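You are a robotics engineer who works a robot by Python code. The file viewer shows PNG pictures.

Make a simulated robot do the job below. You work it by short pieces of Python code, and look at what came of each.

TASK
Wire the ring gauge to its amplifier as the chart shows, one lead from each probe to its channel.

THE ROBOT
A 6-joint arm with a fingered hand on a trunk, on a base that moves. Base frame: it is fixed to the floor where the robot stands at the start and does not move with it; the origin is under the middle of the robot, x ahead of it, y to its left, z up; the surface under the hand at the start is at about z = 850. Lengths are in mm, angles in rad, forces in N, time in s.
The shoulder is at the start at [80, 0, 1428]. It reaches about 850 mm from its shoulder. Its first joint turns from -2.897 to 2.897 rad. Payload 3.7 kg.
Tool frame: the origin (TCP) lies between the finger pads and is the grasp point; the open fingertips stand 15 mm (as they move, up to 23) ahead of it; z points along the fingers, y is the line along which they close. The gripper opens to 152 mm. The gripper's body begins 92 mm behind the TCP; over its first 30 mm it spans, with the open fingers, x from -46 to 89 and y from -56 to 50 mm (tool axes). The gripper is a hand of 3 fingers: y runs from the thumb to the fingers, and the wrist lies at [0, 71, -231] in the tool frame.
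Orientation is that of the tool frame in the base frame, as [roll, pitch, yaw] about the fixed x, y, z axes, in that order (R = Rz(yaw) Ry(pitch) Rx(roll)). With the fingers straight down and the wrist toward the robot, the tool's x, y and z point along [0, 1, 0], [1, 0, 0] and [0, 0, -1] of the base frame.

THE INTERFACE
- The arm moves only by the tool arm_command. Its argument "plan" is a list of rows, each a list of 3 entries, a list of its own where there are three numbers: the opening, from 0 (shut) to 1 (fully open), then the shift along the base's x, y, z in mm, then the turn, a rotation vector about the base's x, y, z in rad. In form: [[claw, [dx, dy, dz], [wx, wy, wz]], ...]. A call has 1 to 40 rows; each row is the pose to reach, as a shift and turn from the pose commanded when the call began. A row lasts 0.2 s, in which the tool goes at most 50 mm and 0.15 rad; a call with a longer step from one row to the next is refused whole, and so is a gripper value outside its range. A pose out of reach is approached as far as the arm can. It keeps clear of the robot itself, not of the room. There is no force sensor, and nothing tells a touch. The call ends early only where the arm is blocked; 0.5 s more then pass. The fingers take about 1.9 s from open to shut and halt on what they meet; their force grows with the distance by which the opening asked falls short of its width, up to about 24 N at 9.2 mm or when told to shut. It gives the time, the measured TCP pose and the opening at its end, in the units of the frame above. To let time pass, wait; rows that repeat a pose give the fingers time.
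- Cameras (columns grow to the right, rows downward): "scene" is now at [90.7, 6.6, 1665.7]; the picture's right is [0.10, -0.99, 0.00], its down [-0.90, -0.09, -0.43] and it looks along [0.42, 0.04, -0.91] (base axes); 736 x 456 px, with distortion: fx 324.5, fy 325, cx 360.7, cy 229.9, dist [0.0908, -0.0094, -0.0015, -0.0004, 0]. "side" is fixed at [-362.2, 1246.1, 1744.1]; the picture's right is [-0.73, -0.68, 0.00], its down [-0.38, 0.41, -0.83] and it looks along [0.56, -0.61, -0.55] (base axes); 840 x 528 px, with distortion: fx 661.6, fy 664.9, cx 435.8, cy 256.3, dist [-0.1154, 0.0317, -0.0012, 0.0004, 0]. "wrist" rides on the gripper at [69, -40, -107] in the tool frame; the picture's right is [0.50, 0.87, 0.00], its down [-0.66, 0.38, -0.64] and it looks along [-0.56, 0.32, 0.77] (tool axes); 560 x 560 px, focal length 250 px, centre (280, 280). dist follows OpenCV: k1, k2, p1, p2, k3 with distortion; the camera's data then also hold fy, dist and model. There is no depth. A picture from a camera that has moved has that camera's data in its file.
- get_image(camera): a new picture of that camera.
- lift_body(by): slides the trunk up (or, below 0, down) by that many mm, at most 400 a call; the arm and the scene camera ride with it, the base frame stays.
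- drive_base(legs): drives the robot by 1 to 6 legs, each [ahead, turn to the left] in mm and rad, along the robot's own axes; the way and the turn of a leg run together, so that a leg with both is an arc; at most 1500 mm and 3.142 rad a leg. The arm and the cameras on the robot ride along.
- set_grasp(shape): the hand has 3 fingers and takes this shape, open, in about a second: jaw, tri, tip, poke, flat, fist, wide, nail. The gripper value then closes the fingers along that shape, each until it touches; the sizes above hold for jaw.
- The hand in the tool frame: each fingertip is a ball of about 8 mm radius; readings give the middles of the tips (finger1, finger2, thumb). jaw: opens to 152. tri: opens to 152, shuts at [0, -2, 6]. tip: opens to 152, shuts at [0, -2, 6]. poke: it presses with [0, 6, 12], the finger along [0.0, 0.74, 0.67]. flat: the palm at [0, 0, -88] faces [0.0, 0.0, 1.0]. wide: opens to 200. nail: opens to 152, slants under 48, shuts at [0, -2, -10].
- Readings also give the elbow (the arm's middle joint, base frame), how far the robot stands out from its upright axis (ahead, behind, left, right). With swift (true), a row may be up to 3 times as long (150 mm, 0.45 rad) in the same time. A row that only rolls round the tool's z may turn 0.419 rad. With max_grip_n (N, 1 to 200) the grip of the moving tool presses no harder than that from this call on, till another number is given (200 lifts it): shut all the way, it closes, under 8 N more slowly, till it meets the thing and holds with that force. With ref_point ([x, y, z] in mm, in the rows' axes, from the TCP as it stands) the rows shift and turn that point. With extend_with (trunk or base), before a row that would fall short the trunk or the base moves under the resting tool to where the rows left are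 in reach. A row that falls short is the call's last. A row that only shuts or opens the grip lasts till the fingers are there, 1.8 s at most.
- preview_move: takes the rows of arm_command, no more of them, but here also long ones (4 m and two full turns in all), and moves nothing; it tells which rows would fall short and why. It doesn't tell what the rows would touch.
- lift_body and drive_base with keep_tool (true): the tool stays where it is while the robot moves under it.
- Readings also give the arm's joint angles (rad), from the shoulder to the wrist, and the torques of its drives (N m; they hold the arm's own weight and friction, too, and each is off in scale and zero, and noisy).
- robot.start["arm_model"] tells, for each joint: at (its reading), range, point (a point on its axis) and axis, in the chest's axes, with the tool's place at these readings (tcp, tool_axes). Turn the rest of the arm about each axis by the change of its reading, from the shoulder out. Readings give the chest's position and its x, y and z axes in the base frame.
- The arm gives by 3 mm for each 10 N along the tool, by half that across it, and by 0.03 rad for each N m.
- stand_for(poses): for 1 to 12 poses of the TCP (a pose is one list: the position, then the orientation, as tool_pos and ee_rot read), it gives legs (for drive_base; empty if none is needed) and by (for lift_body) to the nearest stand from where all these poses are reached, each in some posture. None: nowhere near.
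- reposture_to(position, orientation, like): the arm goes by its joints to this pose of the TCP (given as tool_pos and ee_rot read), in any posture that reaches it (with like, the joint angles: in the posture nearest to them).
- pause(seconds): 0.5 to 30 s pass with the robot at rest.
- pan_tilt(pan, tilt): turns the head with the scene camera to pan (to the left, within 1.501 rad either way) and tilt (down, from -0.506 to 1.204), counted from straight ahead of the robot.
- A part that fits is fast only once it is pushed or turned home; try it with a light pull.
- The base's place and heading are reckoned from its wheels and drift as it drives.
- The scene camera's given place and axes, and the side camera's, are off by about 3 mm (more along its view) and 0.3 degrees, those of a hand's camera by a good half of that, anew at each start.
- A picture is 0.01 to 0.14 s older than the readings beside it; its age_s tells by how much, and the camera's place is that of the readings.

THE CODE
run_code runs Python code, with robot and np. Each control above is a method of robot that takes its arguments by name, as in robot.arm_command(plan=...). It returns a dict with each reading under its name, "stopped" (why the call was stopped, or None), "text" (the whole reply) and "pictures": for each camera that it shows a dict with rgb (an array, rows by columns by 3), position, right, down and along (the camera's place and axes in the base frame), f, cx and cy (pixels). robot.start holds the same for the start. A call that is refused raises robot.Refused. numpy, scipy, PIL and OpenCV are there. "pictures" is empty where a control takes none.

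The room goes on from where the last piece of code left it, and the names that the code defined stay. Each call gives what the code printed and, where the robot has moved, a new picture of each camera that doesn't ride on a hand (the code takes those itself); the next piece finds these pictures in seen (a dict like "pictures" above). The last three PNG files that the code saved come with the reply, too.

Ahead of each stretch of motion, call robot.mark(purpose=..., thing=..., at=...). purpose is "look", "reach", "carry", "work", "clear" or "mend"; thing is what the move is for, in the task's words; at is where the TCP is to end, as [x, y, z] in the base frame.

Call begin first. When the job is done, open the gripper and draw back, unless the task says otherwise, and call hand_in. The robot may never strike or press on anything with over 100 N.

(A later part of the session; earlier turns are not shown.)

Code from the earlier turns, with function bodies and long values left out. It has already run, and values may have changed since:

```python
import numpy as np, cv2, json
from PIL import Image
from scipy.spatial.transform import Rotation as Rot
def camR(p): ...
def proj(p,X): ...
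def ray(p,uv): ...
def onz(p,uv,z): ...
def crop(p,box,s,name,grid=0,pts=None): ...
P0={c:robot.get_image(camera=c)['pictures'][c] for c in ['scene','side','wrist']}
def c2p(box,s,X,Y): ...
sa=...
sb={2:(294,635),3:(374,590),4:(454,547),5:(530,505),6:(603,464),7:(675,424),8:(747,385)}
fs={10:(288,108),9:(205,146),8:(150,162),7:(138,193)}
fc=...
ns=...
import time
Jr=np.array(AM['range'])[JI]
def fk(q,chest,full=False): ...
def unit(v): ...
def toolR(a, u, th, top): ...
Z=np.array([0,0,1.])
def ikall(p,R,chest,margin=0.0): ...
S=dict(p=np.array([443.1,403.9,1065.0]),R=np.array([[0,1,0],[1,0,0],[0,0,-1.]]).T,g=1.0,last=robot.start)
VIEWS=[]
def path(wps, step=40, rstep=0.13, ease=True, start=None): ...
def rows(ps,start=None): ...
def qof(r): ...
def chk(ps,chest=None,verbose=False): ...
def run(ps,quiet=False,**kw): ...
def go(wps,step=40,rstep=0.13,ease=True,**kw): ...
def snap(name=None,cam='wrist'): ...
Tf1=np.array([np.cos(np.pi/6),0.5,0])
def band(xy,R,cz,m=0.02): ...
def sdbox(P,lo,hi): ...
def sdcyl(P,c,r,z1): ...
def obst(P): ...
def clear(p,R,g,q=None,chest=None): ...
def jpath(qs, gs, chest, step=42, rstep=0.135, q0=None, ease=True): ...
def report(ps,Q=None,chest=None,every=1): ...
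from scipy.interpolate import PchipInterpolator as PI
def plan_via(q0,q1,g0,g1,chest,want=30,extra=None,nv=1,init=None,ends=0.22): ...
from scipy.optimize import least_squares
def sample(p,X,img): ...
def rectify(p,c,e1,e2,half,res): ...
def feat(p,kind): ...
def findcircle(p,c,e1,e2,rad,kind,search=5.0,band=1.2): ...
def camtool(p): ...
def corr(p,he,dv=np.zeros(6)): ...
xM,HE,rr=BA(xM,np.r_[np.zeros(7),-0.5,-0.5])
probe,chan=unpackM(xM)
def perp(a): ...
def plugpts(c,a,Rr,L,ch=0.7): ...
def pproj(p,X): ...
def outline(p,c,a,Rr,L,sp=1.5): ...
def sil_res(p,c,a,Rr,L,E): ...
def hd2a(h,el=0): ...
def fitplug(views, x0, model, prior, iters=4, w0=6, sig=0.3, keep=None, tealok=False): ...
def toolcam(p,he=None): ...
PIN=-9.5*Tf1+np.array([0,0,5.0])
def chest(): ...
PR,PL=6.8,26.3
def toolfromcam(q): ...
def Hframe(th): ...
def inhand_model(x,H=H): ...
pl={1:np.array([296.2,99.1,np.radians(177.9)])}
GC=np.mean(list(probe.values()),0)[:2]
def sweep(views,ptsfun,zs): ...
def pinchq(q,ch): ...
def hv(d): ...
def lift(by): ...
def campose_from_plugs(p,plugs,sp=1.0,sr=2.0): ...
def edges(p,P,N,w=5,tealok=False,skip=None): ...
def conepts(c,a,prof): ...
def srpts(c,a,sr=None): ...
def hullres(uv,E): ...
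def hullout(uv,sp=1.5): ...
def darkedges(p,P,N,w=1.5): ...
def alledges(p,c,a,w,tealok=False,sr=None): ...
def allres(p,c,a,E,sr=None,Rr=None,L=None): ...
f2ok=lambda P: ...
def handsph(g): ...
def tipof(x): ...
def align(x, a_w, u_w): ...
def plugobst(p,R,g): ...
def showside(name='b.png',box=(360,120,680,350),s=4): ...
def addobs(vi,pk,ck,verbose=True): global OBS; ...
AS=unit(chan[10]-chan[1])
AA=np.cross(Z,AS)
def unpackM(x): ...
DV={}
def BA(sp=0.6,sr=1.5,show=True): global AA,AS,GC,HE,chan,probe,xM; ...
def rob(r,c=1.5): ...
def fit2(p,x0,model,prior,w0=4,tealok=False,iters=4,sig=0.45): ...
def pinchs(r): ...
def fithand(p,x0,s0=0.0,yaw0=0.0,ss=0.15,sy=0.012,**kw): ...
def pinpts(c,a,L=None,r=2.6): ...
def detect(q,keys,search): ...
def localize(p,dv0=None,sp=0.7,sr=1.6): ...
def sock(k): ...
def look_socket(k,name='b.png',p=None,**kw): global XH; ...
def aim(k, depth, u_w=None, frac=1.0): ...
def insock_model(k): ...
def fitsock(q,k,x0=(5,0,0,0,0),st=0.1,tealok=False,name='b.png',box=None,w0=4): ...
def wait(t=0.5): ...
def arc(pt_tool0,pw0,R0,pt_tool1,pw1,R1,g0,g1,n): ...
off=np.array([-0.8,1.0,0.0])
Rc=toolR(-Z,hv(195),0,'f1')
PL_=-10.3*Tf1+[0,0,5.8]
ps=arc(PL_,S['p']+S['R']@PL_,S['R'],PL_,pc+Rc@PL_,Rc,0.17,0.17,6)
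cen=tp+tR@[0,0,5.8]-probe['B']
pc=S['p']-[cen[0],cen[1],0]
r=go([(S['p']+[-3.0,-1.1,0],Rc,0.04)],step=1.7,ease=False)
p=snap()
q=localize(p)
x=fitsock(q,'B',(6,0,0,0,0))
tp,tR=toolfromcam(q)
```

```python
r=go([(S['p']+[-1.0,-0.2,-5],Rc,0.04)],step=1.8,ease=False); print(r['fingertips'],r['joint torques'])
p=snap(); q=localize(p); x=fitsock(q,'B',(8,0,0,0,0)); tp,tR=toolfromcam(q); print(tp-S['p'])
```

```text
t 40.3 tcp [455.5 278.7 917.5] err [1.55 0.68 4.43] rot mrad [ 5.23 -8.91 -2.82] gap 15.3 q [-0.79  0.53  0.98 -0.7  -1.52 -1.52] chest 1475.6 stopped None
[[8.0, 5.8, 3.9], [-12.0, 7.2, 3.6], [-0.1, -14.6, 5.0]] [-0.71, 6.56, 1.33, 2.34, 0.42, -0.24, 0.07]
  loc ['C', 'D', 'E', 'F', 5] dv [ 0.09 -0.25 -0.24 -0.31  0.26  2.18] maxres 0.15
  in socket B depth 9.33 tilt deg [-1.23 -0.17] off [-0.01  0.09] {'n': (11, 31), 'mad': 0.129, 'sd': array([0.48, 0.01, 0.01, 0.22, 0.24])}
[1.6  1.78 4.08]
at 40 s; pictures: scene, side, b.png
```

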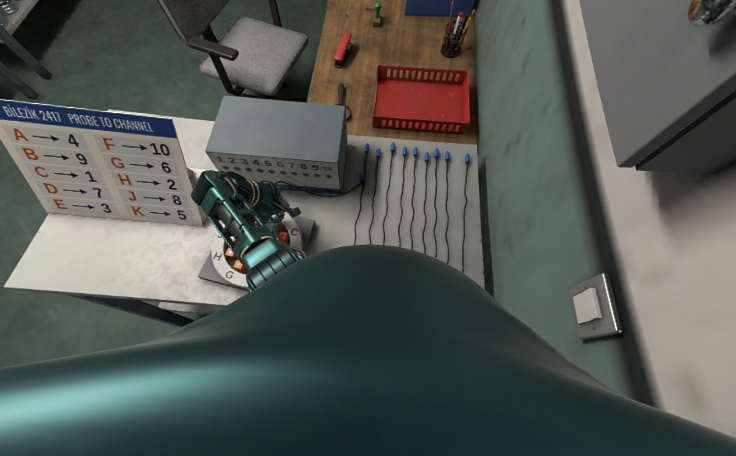

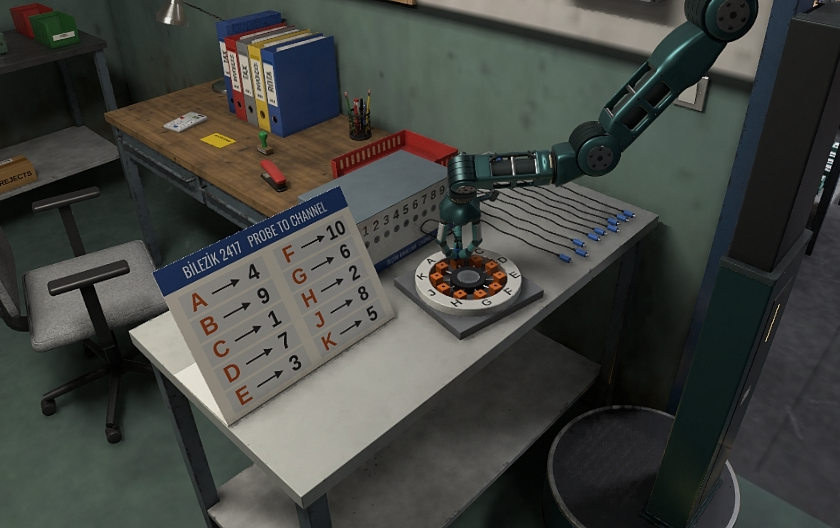

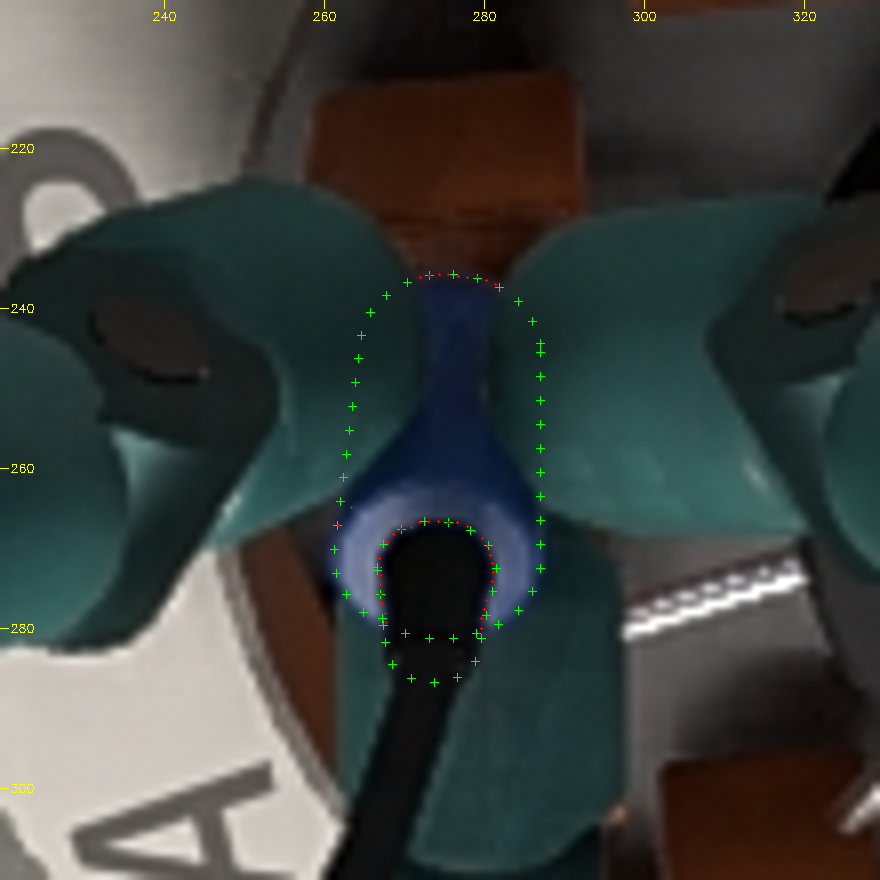

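```python
r=go([(S['p']+[0,0,-1.8],Rc,0.04)],step=1.8,ease=False); print(r['joint torques'])
p=snap(); q=localize(p); x=fitsock(q,'B',(9,0,0,0,0),name=None); tp,tR=toolfromcam(q); print(tp,tp-S['p'])
r=go([(S['p']+[1.3,0.3,8.3],Rc,0.04)],step=3,ease=False); print(r['joint torques'])
p=snap(); q=localize(p); x=fitsock(q,'B',(9,0,0,0,0)); tp,tR=toolfromcam(q); print(tp,tp-S['p'])
```

```text
t 40.8 tcp [456.7 278.9 916.7] err [2.75 0.88 5.43] rot mrad [ 5.23 -8.91 -2.82] gap 15.3 q [-0.79  0.53  0.97 -0.7  -1.52 -1.51] chest 1476.0 stopped None
[-0.39, 6.32, 1.09, 2.13, 0.28, -0.35, 0.11]
  loc ['C', 'D', 'E', 'F', 5] dv [-0.22  1.23  0.46  0.92 -0.92  1.21] maxres 0.15
  in socket B depth 10.27 tilt deg [-1.5   0.28] off [0.08 0.05] {'n': (9, 31), 'mad': 0.14, 'sd': array([0.48, 0.01, 0.01, 0.22, 0.24])}
[455.73 279.67 916.  ] [1.78 1.65 4.73]
t 41.8 tcp [455.2 278.2 917.2] err [-0.05 -0.12 -2.37] rot mrad [ 3.25  1.83 -2.8 ] gap 14.6 q [-0.79  0.53  0.99 -0.7  -1.53 -1.53] chest 1474.4 stopped None
[0.27, 11.01, 1.14, 6.67, -0.91, -0.43, 0.02]
  loc ['C', 'D', 'E', 'F'] dv [ 0.05 -0.06  0.13  0.22  0.13  0.09] maxres 0.05
  in socket B depth 10.50 tilt deg [-0.88  0.68] off [0.08 0.07] {'n': (11, 31), 'mad': 0.126, 'sd': array([0.49, 0.01, 0.01, 0.22, 0.24])}
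[455.53 279.36 917.28] [ 0.28  1.04 -2.29]
at 42 s; pictures: scene, side, b.png
```

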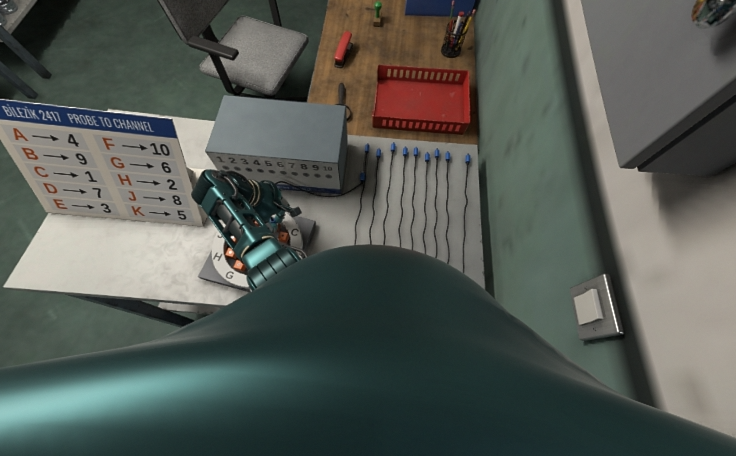

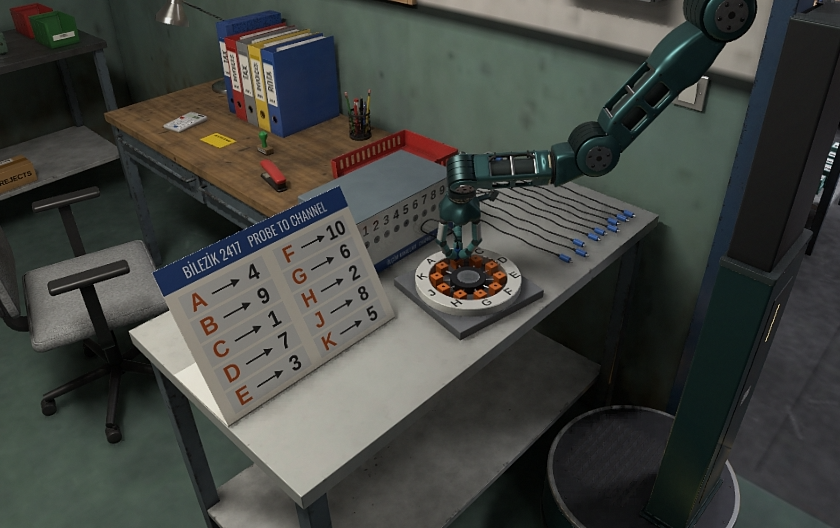

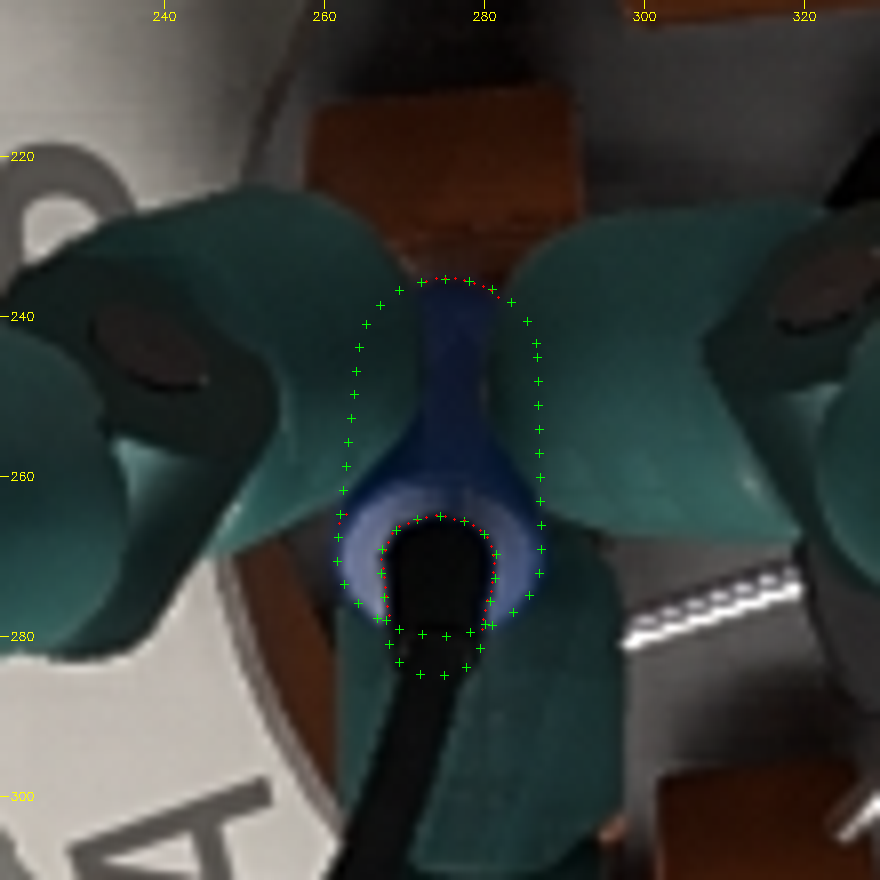

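```python
sc=snap(cam='scene')
crop(sc,(300,135,420,235),9,'a.png',10)
def topview(p,z=857,x0=230,x1=840,y0=-300,y1=500,res=0.7,name='b.png',pts=None):
    xs=np.arange(x1,x0,-res); ys=np.arange(y1,y0,-res)
    X=np.stack([np.tile(xs[:,None],(1,len(ys))),np.tile(ys[None,:],(len(xs),1)),np.full((len(xs),len(ys)),float(z))],-1)
    uv=proj(p,X.reshape(-1,3)).reshape(len(xs),len(ys),2).astype(np.float32)
    im=cv2.remap(p['rgb'],uv[...,0],uv[...,1],cv2.INTER_CUBIC); im[(X-p['position'])@p['along']<10]=0
    for x in range(int(x0//50+1)*50,int(x1),50):
        v=int((x1-x)/res); cv2.line(im,(0,v),(10,v),(255,255,0),1); cv2.putText(im,str(x),(12,v+4),0,0.45,(255,255,0),1)
    for y in range(int(y0//50+1)*50,int(y1),50):
        u=int((y1-y)/res); cv2.line(im,(u,0),(u,10),(255,255,0),1); cv2.putText(im,str(y),(u-14,24),0,0.45,(255,255,0),1)
    if pts is not None:
        for x,y in np.array(pts)[:,:2]: cv2.drawMarker(im,(int((y1-y)/res),int((x1-x)/res)),(0,255,0),cv2.MARKER_CROSS,7,1)
    Image.fromarray(im).save(name); return im
_=topview(sc,x0=450,y0=-100,y1=320,res=0.4)
```

```text
at 42 s; pictures: a.png, b.png
```

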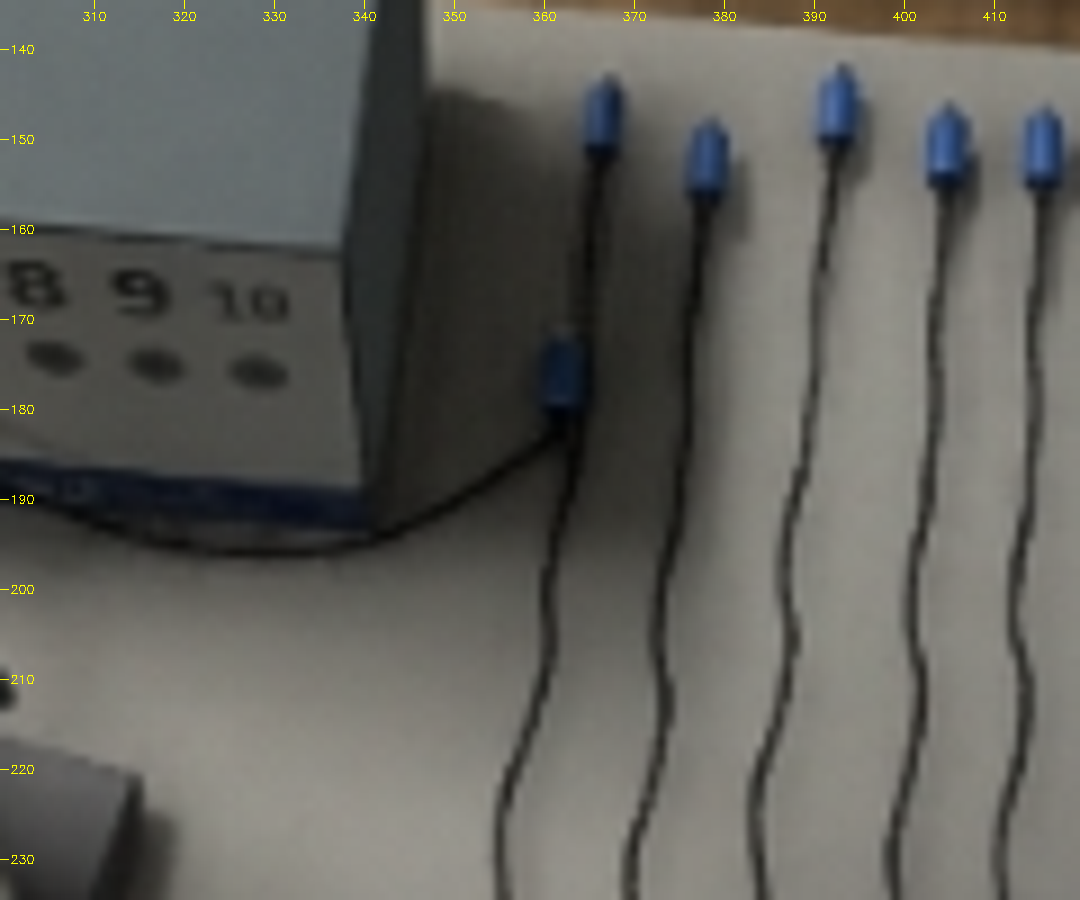

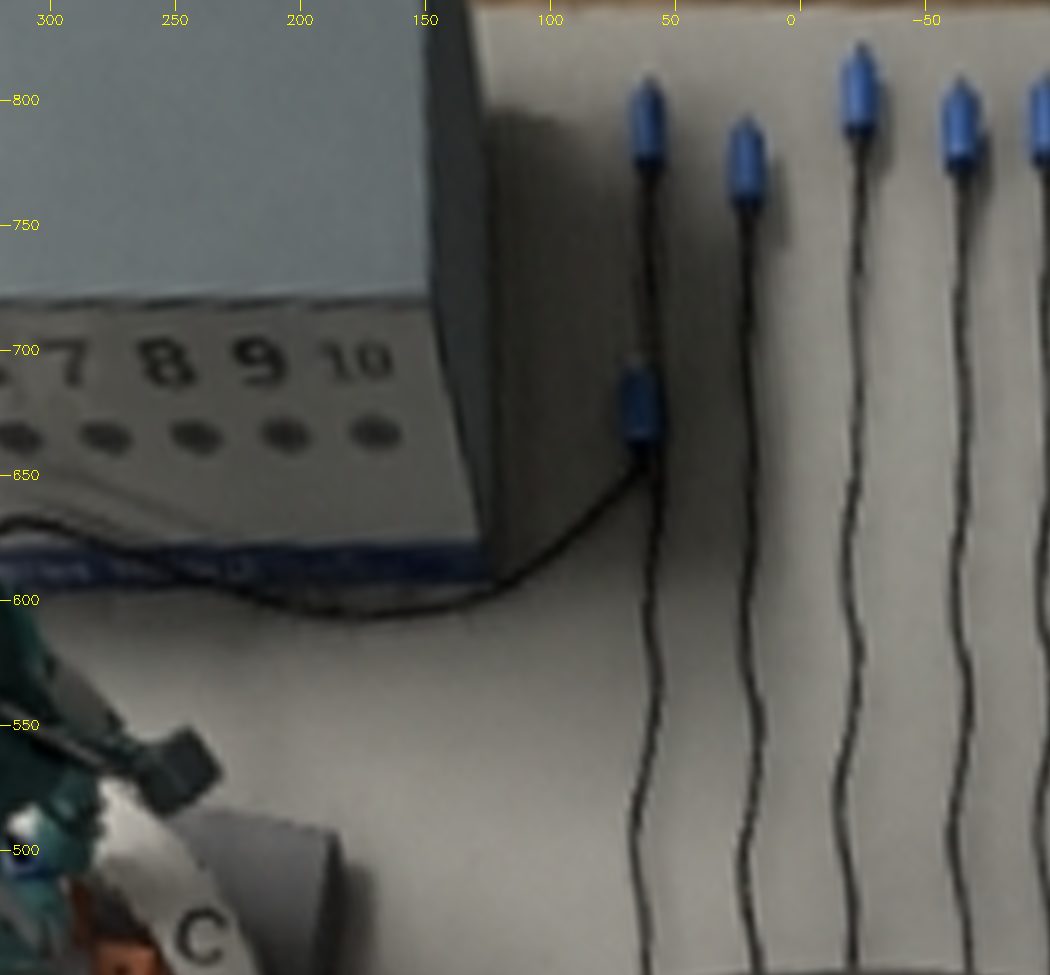

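```python
def onplane(p,uv,c,n):
    v=ray(p,uv); t=((c-p['position'])@n)/(v@n); return p['position']+v*t[:,None]
VV=[corr(VIEWS[i],HE,DV[i]) for i in range(5)]
print('amp corner',onplane(VV[2],[(162.5,372)],chan[5],AA),onplane(VV[0],[c2p((260,160),5,742,96),c2p((260,160),5,85,862),c2p((260,160),5,895,617)],chan[5],AA),onplane(VV[2],[(530,274)],chan[5],AA))
# side camera correction
def camfix(p,d):
    q=dict(p); R=camR(p); Rn=Rot.from_rotvec(d[3:]*1e-3).as_matrix()@R; q.update(position=p['position']+R.T@d[:3],right=Rn[0],down=Rn[1],along=Rn[2]); return q
def pl3(x): return np.r_[x[:2],857.0]
X=[probe[k] for k in sa]+[chan[k] for k in sb]+[np.array([296.2,99.1,857]),pl3(pl[2]),pl3(pl[3])]
U=[c2p((385,230),8,*sa[k]) for k in sa]+[c2p((340,160),8,*sb[k]) for k in sb]+[c2p((450,140),6,*ns[k]) for k in (1,2,3)]
r=least_squares(lambda d:np.r_[((proj(camfix(P0['side'],d),X)-U)/0.25).ravel(),d[:3]/[3,3,5],d[3:]/5],np.zeros(6)); DSIDE=r.x; print('side',DSIDE,np.abs(r.fun[:-6]).max()*0.25)
sd0=camfix(P0['side'],DSIDE)
near={k:onz(sd0,c2p((450,140),6,*ns[k]),857)[0] for k in ns}
for k in near: print(k,near[k])
sc6={5:(186,255),6:(246,260),7:(306,265),8:(365,270),9:(425,275),10:(485,280)}
farS={k:onz(sd0,c2p((450,140),6,*fs[k]),857)[0] for k in fs}
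X=[chan[k] for k in sc6]+[farS[k] for k in fs]; U=[c2p((230,110),5,*sc6[k]) for k in sc6]+[c2p((230,110),5,*fc[k]) for k in fs]
r=least_squares(lambda d:np.r_[((proj(camfix(P0['scene'],d),X)-U)/0.3).ravel(),d[:3]/[3,3,5],d[3:]/5],np.zeros(6)); DSC=r.x; print('scene',DSC,np.abs(r.fun[:-6]).max()*0.3)
far={k:onz(camfix(P0['scene'],DSC),c2p((230,110),5,*fc[k]),857)[0] for k in fc}
for k in far: print(k,far[k])
scf=camfix(sc,DSC); print('lead1 far',onz(scf,[c2p((300,135),9,562,372),c2p((300,135),9,602,118),c2p((300,135),9,587,300),c2p((300,135),9,572,470)],857))
```

```text
amp corner [[599.55 119.26 855.05]] [[ 594.01  462.4   855.05]
 [ 599.55  119.47  856.  ]
 [ 594.72  418.21 1008.57]] [[ 594.04  459.99 1008.35]]
side [-1.38  1.08 -0.3  -0.09 -3.87 -0.64] 0.22210859546657957
1 [295.59  99.75 857.  ]
2 [303.94  58.32 857.  ]
3 [287.88  10.73 857.  ]
4 [316.77 -23.54 857.  ]
5 [302.46 -72.1  857.  ]
6 [ 305.14 -107.09  857.  ]
7 [ 288.86 -144.74  857.  ]
8 [ 305.97 -176.34  857.  ]
9 [ 297.33 -209.37  857.  ]
10 [ 294.99 -241.93  857.  ]
scene [ 1.34  2.77 -1.97  6.3  -6.95  0.53] 0.3491372672291391
1 [769.12  82.72 857.  ]
2 [778.04  50.9  857.  ]
3 [762.75  11.32 857.  ]
4 [790.01 -33.66 857.  ]
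5 [779.17 -73.62 857.  ]
6 [ 781.79 -108.27  857.  ]
7 [ 763.02 -145.12  857.  ]
8 [ 780.57 -176.66  857.  ]
9 [ 772.17 -210.2   857.  ]
10 [ 768.76 -273.33  857.  ]
lead1 far [[668.58  55.08 857.  ]
 [778.56  51.56 857.  ]
 [699.41  49.32 857.  ]
 [629.31  47.67 857.  ]]
at 42 s; pictures: none, as the robot has not moved
```

```python
PLUGS=[]   # seated plugs as (base point, axis out of the socket)
def obst(P):
    n=unit([-0.866,0,0.5]); e=np.array([0.5,0,0.866]); Q=P-[452,491,850]
    C=np.c_[Q@n,Q[:,1],Q@e]; Qa=P-chan[10]; A=np.c_[Qa@AA,-(Qa@AS),P[:,2]]
    o=dict(table=sdbox(P,np.array([232,-298,800]),np.array([835,910,850.3])),amp=sdbox(A,np.array([0,-25.5,850]),np.array([180,318,1009])),
      gauge=sdcyl(P,GC,117,895.5),chart=sdbox(C,np.array([-150,0,0]),np.array([0,420,315])),wall=P[:,1]+338,
      basket=sdbox(P,np.array([860,-290,800]),np.array([1100,20,920])))
    if PLUGS:
        d=[]
        for k in PLUGS:
            c,ax=sock(k); Q=P-c; s=-(Q@ax); rad=np.linalg.norm(Q+s[:,None]*ax,axis=1)
            for L,rr_ in ((25.5,6.8),(34,3.8)):
                D=np.c_[rad-rr_,s-L]; d.append(np.linalg.norm(np.maximum(D,0),axis=1)+np.minimum(D.max(1),0))
        o['plugs']=np.min(d,0)
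    return o
def ampu(rho): return np.cos(np.radians(rho))*Z+np.sin(np.radians(rho))*AS
def czs(p,R,m=0.05): 
    zz=[cz for cz in range(1000,1480,10) if ikall(p,R,np.array([0,0,cz]),m)]; return (zz[0],zz[-1]) if zz else None
def grasp_pose(c,hd,th,dz=0,back=0):
    a=hd2a(hd); R=toolR(a,Z,th,TOP); pin=np.r_[c[:2],859.8+dz]-a*(7.8+back)
    return pin-R@PIN,R
TOP='f1'
for th in (25,27,30):
    p,R=grasp_pose(np.array([668.6,55]),np.radians(4),th); print(th,czs(p,R),{k:round(v) for k,v in clear(p,R,0.18).items()})
XH0=np.array([9.3,0,-2.3,0,0])
for rho in (0,20,40,55):
    for th in (27,20):
        R=toolR(AA,ampu(rho),th,'f1'); p=chan[9]-AA*22-R@PIN; print(rho,th,czs(p,R),ikall(p,R,np.array([0,0,1380])))
for k in (1,3,4,6):
    R=toolR(AA,ampu(55),20,'f1'); p=chan[k]-AA*22-R@PIN; print(k,czs(p,R),ikall(p,R,np.array([0,0,1300])))
```

```text
25 (1000, 1460) {'table': -3, 'amp': 11, 'gauge': 136, 'chart': 350, 'wall': 282, 'basket': 178}
27 (1020, 1460) {'table': -3, 'amp': 8, 'gauge': 139, 'chart': 350, 'wall': 282, 'basket': 177}
30 (1040, 1460) {'table': -3, 'amp': 2, 'gauge': 144, 'chart': 349, 'wall': 282, 'basket': 175}
0 27 (1130, 1470) [array([-0.35,  0.1 ,  1.79,  0.41, -1.09,  1.  ])]
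0 20 (1090, 1470) [array([-0.37,  0.04,  1.76,  0.41, -0.91,  0.91]), array([-0.37,  0.04,  1.76, -2.73,  0.91, -2.23])]
20 27 (1020, 1470) [array([-0.21,  0.05,  1.73,  0.86, -0.97,  0.82])]
20 20 (1000, 1470) [array([-0.25,  0.01,  1.7 ,  0.91, -0.79,  0.69]), array([-0.25,  0.01,  1.7 , -2.23,  0.79, -2.45])]
40 27 (1000, 1470) [array([-0.1 ,  0.04,  1.58,  1.37, -0.93,  0.56]), array([-0.1 ,  0.04,  1.58, -1.77,  0.93, -2.58])]
40 20 (1000, 1470) [array([-0.16,  0.  ,  1.55,  1.48, -0.77,  0.38]), array([-0.16,  0.  ,  1.55, -1.66,  0.77, -2.77])]
55 27 (1000, 1470) [array([-0.06,  0.05,  1.41,  1.76, -0.98,  0.35])]
55 20 (1000, 1470) [array([-0.13,  0.02,  1.4 ,  1.89, -0.84,  0.15]), array([-0.13,  0.02,  1.4 , -1.25,  0.84, -2.99])]
1 (1000, 1410) [array([-0.79,  0.35,  1.26,  2.23, -0.16, -0.16]), array([-0.79,  0.35,  1.26, -0.91,  0.16,  2.98])]
3 (1000, 1440) [array([-0.67,  0.21,  1.46,  1.72, -0.25,  0.37]), array([-0.67,  0.21,  1.46, -1.42,  0.25, -2.78])]
4 (1000, 1450) [array([-0.6 ,  0.15,  1.54,  1.63, -0.32,  0.47]), array([-0.6 ,  0.15,  1.54, -1.51,  0.32, -2.68])]
6 (1000, 1470) [array([-0.43,  0.06,  1.65,  1.58, -0.49,  0.54]), array([-0.43,  0.06,  1.65, -1.56,  0.49, -2.6 ])]
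at 42 s; pictures: none, as the robot has not moved
```

```python
PLUGS.append('B')
robot.mark(purpose='clear',thing='plug of lead 1 in probe B',at=[455,279,1010])
p0=S['p']+[1.5,1,-1.5]
r=run([(S['p']+[0,0,-1.5],Rc,0.12),(p0,Rc,0.26),(p0,Rc,0.26),(p0+[0,0,6],Rc,0.26),(p0+[0,0,20],Rc,0.26),(p0+[0,0,34],Rc,0.26)]); print(r['fingertips'])
p=snap('a.png'); q=localize(p); x=fitsock(q,'B',(10,0,0,0,0))
```

```text
t 43.4 tcp [454.4 278.2 950.6] err [-2.35 -1.12 -1.47] rot mrad [ 1.83  0.42 -2.8 ] gap 39.2 q [-0.79  0.52  1.13 -0.7  -1.64 -1.62] chest 1475.8 stopped None
[[24.2, 13.5, 6.1], [-24.3, 13.9, 6.2], [-0.1, -27.4, 6.1]]
  loc ['A', 'C', 'D', 'E', 'F', 6] dv [-0.66 -0.08  0.4  -0.23 -0.25  0.78] maxres 0.08
  in socket B depth 10.39 tilt deg [-0.12  0.68] off [0.04 0.09] {'n': (48, 28), 'mad': 0.106, 'sd': array([0.57, 0.01, 0.01, 0.1 , 0.22])}
at 43 s; pictures: scene, side, a.png, b.png
```

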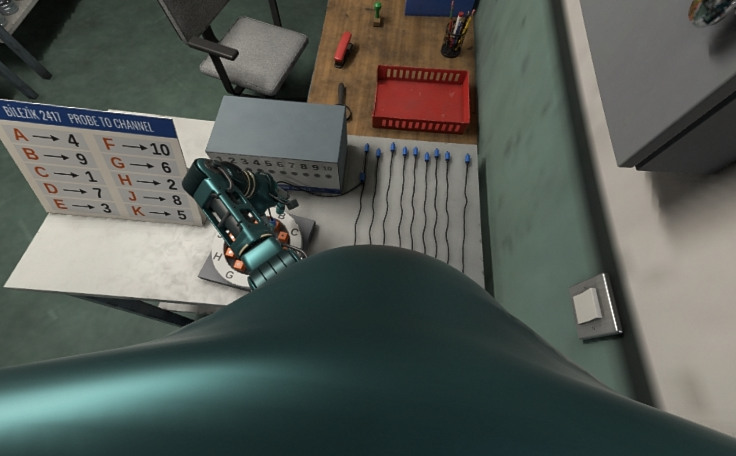

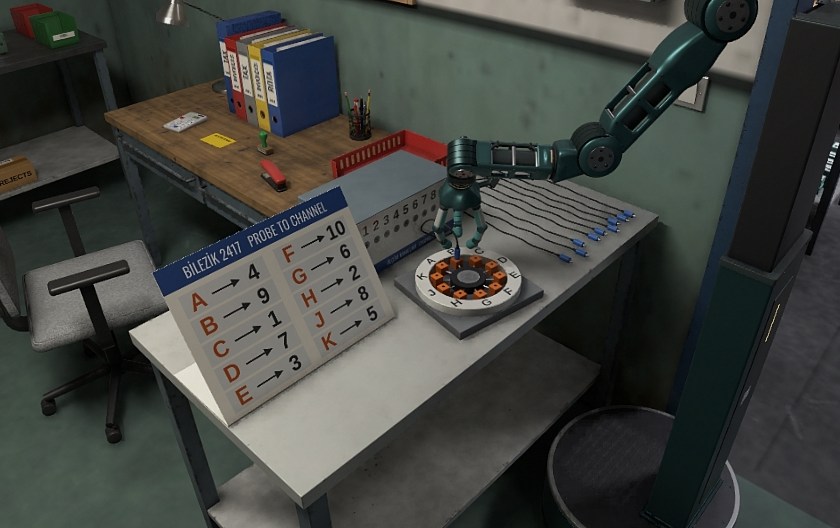

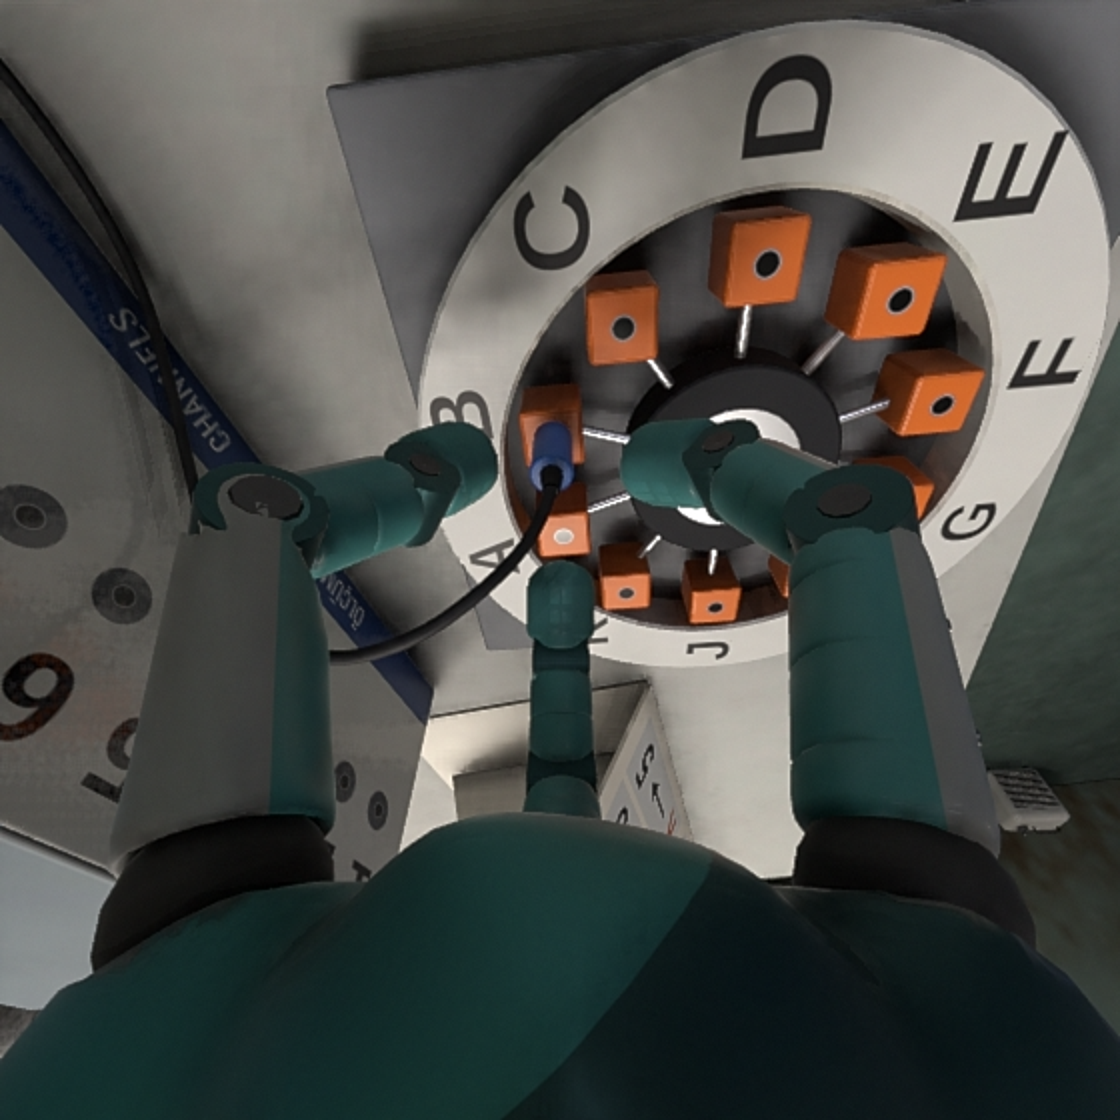

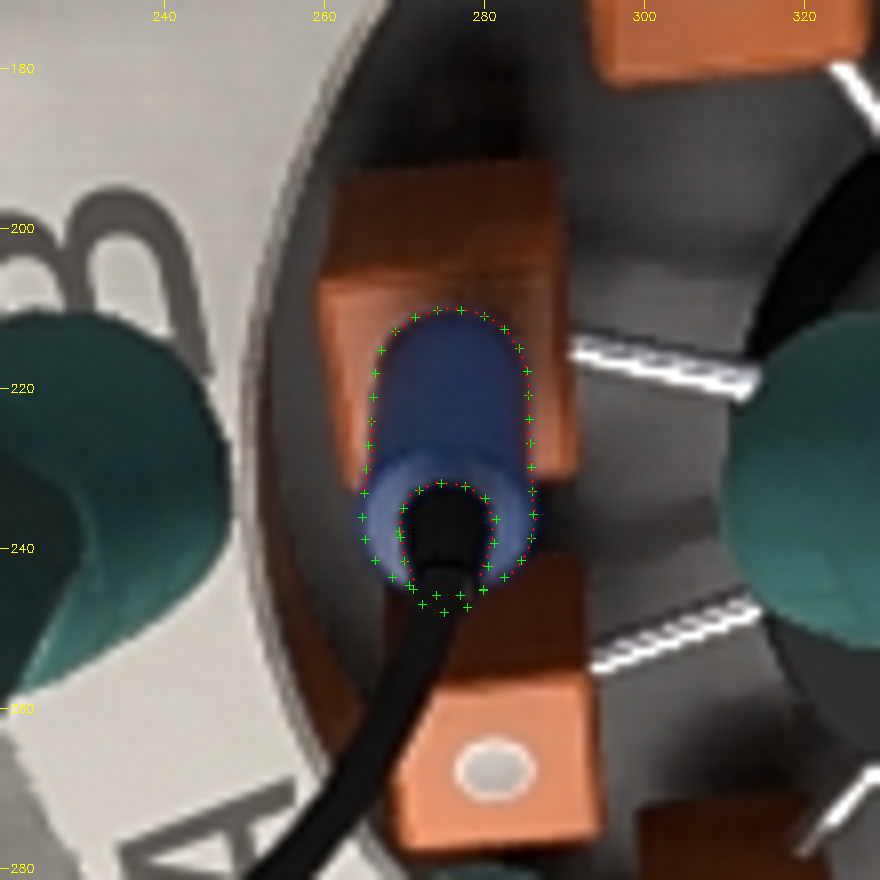

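```python
def nearq(p,R,ch,q):
    s=ikall(p,R,ch); assert s,('no ik',p,ch); return min(s,key=lambda x:np.abs(x-q).dot([1,1,1,1,1,1]))
def cables(P):
    # rough room taken by the cord arches over gauge and in front of the amplifier
    if not PLUGS: return np.full(len(P),999.)
    return sdbox(P,np.array(CBOX[0]),np.array(CBOX[1]))
CBOX=[[450,260,850],[600,310,985]]
def cabobst(p,R,g):
    Hs=handsph(g); return dict(cab=(cables(Hs[:,:3]@R.T+p)-Hs[:,3]).min()+15)
def summary(ps,Q,ch,extra=None):
    cs=[]
    for (p,R,g),q in zip(ps,Q):
        c=clear(p,R,g,q,ch)
        if extra: c.update(extra(p,R,g))
        cs.append(c)
    print('rows',len(ps),'min clearance',{k:(round(min(c[k] for c in cs)),int(np.argmin([c[k] for c in cs]))) for k in cs[0] if min(c[k] for c in cs)<80})
    print('  path',' '.join(str(tuple(int(v) for v in p)) for p,_,_ in ps[::2]))
    print('  q range',Q.min(0),Q.max(0))
def transit(lead,tail,g,extra=None,want=40,nv=2,qend=None,init=None,step=45,ends=0.2):
    # lead: poses to pass first; tail: poses to pass last
    ch=chest(); q=qof(S['last']); ql=[]
    for p,R in lead: q=nearq(p,R,ch,q); ql.append(q)
    qt=[]; qq=q if qend is None else np.array(qend)
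    for p,R in tail[::-1]: qq=nearq(p,R,ch,qq); qt.insert(0,qq)
    v=plan_via(q,qt[0],S['g'],g,ch,want=want,nv=nv,extra=extra,init=init,ends=ends) if nv else []
    qs=ql+v+qt; gs=[S['g']]*len(ql)+[g]*(len(v)+len(qt))
    ps,Q=jpath(qs,gs,ch,step=step)
    ps[-1]=(tail[-1][0],tail[-1][1],g)
    summary(ps,Q,ch,extra)
    for i in range(0,len(ps),40):
        if i==0: print('  ',robot.preview_move(plan=rows(ps[:40]))['text'].split('\n')[0])
    return ps
cF=np.array([668.6,55]); hF=np.radians(3)
pP,RP=grasp_pose(cF,hF,26,dz=55,back=18)
ps=transit([(S['p']+[-15,-3,40],S['R'])],[(pP,RP)],0.18,extra=cabobst,qend=[0,0.5,0.8,0.6,-0.9,0.5])
```

```text
rows 31 min clearance {'table': (52, 30), 'amp': (13, 30), 'gauge': (55, 6), 'plugs': (35, 0), 'cab': (2, 0)}
  path (447, 277, 973) (452, 259, 994) (460, 218, 980) (462, 175, 968) (457, 132, 958) (448, 93, 952) (437, 61, 950) (441, 63, 954) (446, 86, 962) (454, 105, 979) (467, 114, 1001) (499, 102, 994) (547, 79, 967) (588, 61, 949) (622, 51, 934) (642, 53, 925)
  q range [-0.8  -0.15  1.03 -0.71 -1.78 -1.7 ] [ 0.26  0.51  1.96  0.91 -0.89  0.16]
   would fall short: row 29, 30, 31 (row 29: joint 6 at its end (1 is at the shoulder); short by 5.0 mm and 1.693 rad; another posture of the arm reaches the last pose; with extend_with the robot looks for a place from which the rows are in reach)
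at 43 s; pictures: scene, side
```

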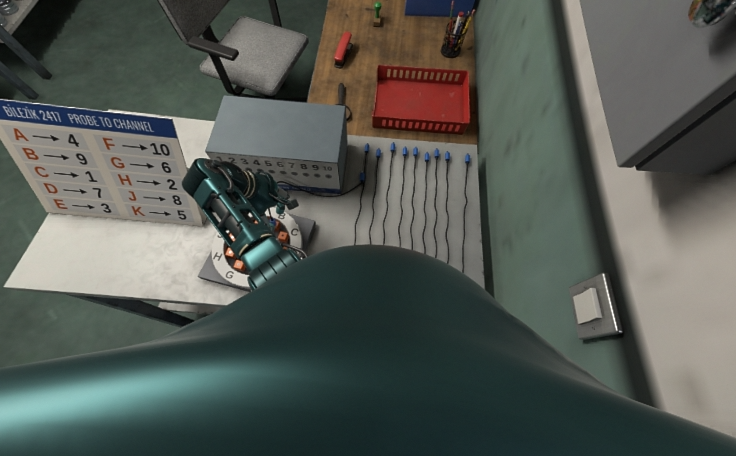

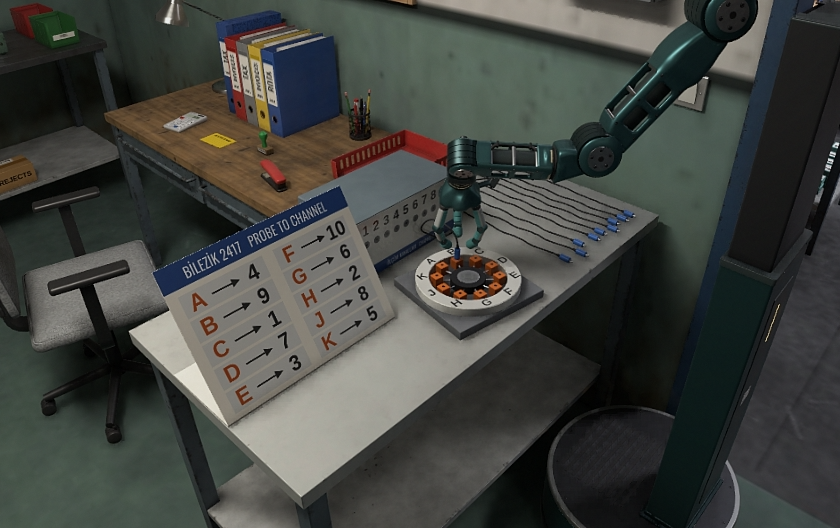

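```python
def rows(ps,start=None):
    p0,R0,_=start or (S['p'],S['R'],S['g']); out=[]; prev=np.zeros(3)
    for p,R,g in ps:
        v=Rot.from_matrix(R@R0.T).as_rotvec(); n=np.linalg.norm(v)
        if n>1e-6:
            alt=v*(1-2*np.pi/n)
            if np.linalg.norm(alt-prev)<np.linalg.norm(v-prev): v=alt
        prev=v; out.append([float(np.clip(g,0,1)),[float(x) for x in p-p0],[float(x) for x in v]])
    return out
def plan_via(q0,q1,g0,g1,chest,want=30,extra=None,nv=1,init=None,ends=0.22,maxiter=30):
    N=21
    def traj(x):
        Q=np.vstack([q0,x.reshape(nv,6),q1]); d=np.r_[0,np.cumsum(np.abs(np.diff(Q,axis=0)).max(1)+1e-3)]
        return PI(d,Q)(np.linspace(0,d[-1],N))
    s=np.linspace(0,1,N); G=g1+(g0-g1)*np.clip(1-s*1.7,0,1)
    def cl(q,g):
        p,R=fk(q,chest); c=clear(p,R,g,q,chest)
        if extra: c.update(extra(p,R,g))
        return p,R,np.array(list(c.values()))
    c0=cl(q0,g0)[2]; c1=cl(q1,g1)[2]
    def res(x):
        T=traj(x); out=[]; P=[]; Rs=[]
        for q,si,g in zip(T,s,G):
            p,R,c=cl(q,g); P.append(p); Rs.append(R)
            need=np.minimum(want,np.minimum(c0+want*si/ends,c1+want*(1-si)/ends))
            out.append(np.maximum(need-c,0)*1.0)
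            m=float(0<si<1)
            out.append(m*400*np.r_[np.maximum(Jr[:,0]+0.06-q,0),np.maximum(q-Jr[:,1]+0.06,0),max(0.35-q[2],0),max(-0.3-q[1],0),0.3*max(q[4]+0.3,0)])
        P=np.array(P); dR=Rot.from_matrix([b@a.T for a,b in zip(Rs,Rs[1:])]).as_rotvec()
        out+=[np.diff(P,axis=0).ravel()/5,np.diff(P,2,axis=0).ravel()/1.5,np.diff(T,axis=0).ravel()*20,dR.ravel()*40]
        return np.concatenate(out)
    x0=np.array([q0+(q1-q0)*(i+1)/(nv+1) for i in range(nv)]).ravel() if init is None else np.ravel(init)
    r=least_squares(res,x0,max_nfev=maxiter,diff_step=None,ftol=1e-3)
    return list(r.x.reshape(nv,6))
t=time.time()
ps=transit([(S['p']+[-15,-3,40],S['R'])],[(pP,RP)],0.18,extra=cabobst,qend=[0,0.5,0.8,0.6,-0.9,0.5]); print(time.time()-t)
```

```text
rows 29 min clearance {'table': (39, 24), 'amp': (13, 28), 'gauge': (62, 0), 'plugs': (34, 0), 'cab': (1, 0)}
  path (446, 277, 973) (461, 268, 1003) (487, 244, 1008) (507, 218, 1015) (520, 194, 1021) (524, 178, 1014) (529, 161, 1005) (532, 139, 999) (531, 115, 991) (532, 98, 978) (538, 85, 962) (553, 73, 943) (576, 62, 927) (610, 55, 920) (642, 53, 925)
  q range [-0.81 -0.11  1.03 -0.71 -1.78 -1.71] [ 0.05  0.51  1.78  0.9  -0.87  0.16]
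   every row is in reach
4.791788101196289
at 43 s; pictures: scene, side
```

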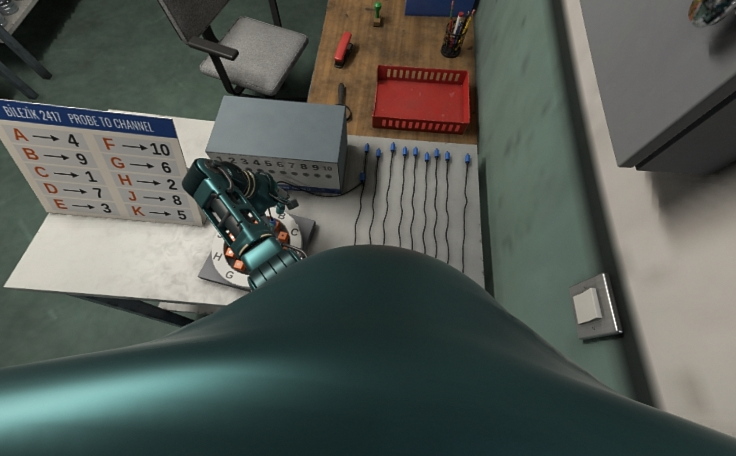

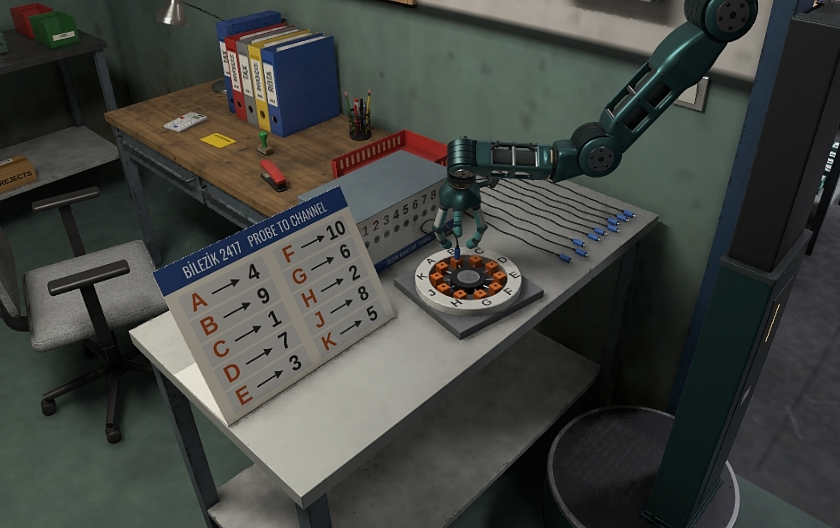

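```python
def tablemodel(x): return np.r_[x[:2],857.0],hd2a(x[2])
def findplug(q,c0,hd0,name='b.png',box=None,rad=25):
    # coarse search by blue mask overlap, then edge fit
    im=q['rgb'].astype(float); B=((im[:,:,2]-im[:,:,1]>0.22*im[:,:,2])&(im[:,:,2]>1.6*im[:,:,0])&(im[:,:,2]>25)).astype(np.float32)
    teal=(im[:,:,1]>1.25*im[:,:,0]+3)&(B<0.5); W=np.where(B>0.5,1.0,np.where(teal,0,-1.0)).astype(np.float32)
    def score(x):
        uv=pproj(q,plugpts(*tablemodel(x),PR,PL)[::6]); m=np.zeros(W.shape,np.uint8); cv2.fillConvexPoly(m,cv2.convexHull(np.round(uv*16).astype(np.int32)),1,8,4); return W[m>0].sum()
    best=np.r_[c0[:2],hd0]
    for st,n,sa_,na in ((rad/4,4,0.25,2),(2.0,2,0.1,2),(0.8,2,0.04,1)):
        cands=[best+[i*st,j*st,k*sa_] for i in range(-n,n+1) for j in range(-n,n+1) for k in range(-na,na+1)]
        best=max(cands,key=score)
    x,E,info=fit2(q,best,tablemodel,lambda x:np.zeros(1),w0=3)
    x2,_,i2=fit2(q,np.r_[x,857,0],lambda x:(x[[0,1,3]],hd2a(x[2],x[4])),lambda x:np.array([(x[3]-857)/5,x[4]/0.3]),w0=2,iters=2)
    print('  plug',x[:2],'hd %.1f'%np.degrees(x[2]),info['n'],info['mad'],'| free fit',x2[[0,1,3]],np.degrees(x2[[2,4]]),'sd z %.1f'%i2['sd'][3])
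    if name:
        c,a=tablemodel(x); u=pproj(q,c)[0].astype(int); box=box or (u[0]-70,u[1]-70,u[0]+70,u[1]+70)
        crop(q,box,6,name,20,np.vstack([outline(q,c,a,PR,PL,3)[0],hullout(pproj(q,pinpts(c,a)),3)[0]]))
    return x
robot.mark(purpose='reach',thing='far plug of lead 1',at=[660,55,871])
r=run(ps); p=snap('a.png'); q=corr(p,HE); xF=findplug(q,cF,hF)
```

```text
t 49.6 tcp [643.4  53.4 926.3] err [ 0.89 -0.23  0.77] rot mrad [ 1.09 -3.6  -1.68] gap 27.9 q [ 0.05  0.28  1.04  0.9  -0.89  0.16] chest 1475.8 stopped None
numpy/_core/fromnumeric.py:3860: RuntimeWarning: Mean of empty slice.
  return _methods._mean(a, axis=axis, dtype=dtype,
numpy/_core/_methods.py:144: RuntimeWarning: invalid value encountered in scalar divide
  ret = ret.dtype.type(ret / rcount)
  plug [642.    60.05] hd -29.1 (0, 0) nan | free fit [642.    60.05 857.  ] [-29.09   0.  ] sd z 5.0
at 50 s; pictures: scene, side, a.png, b.png
```

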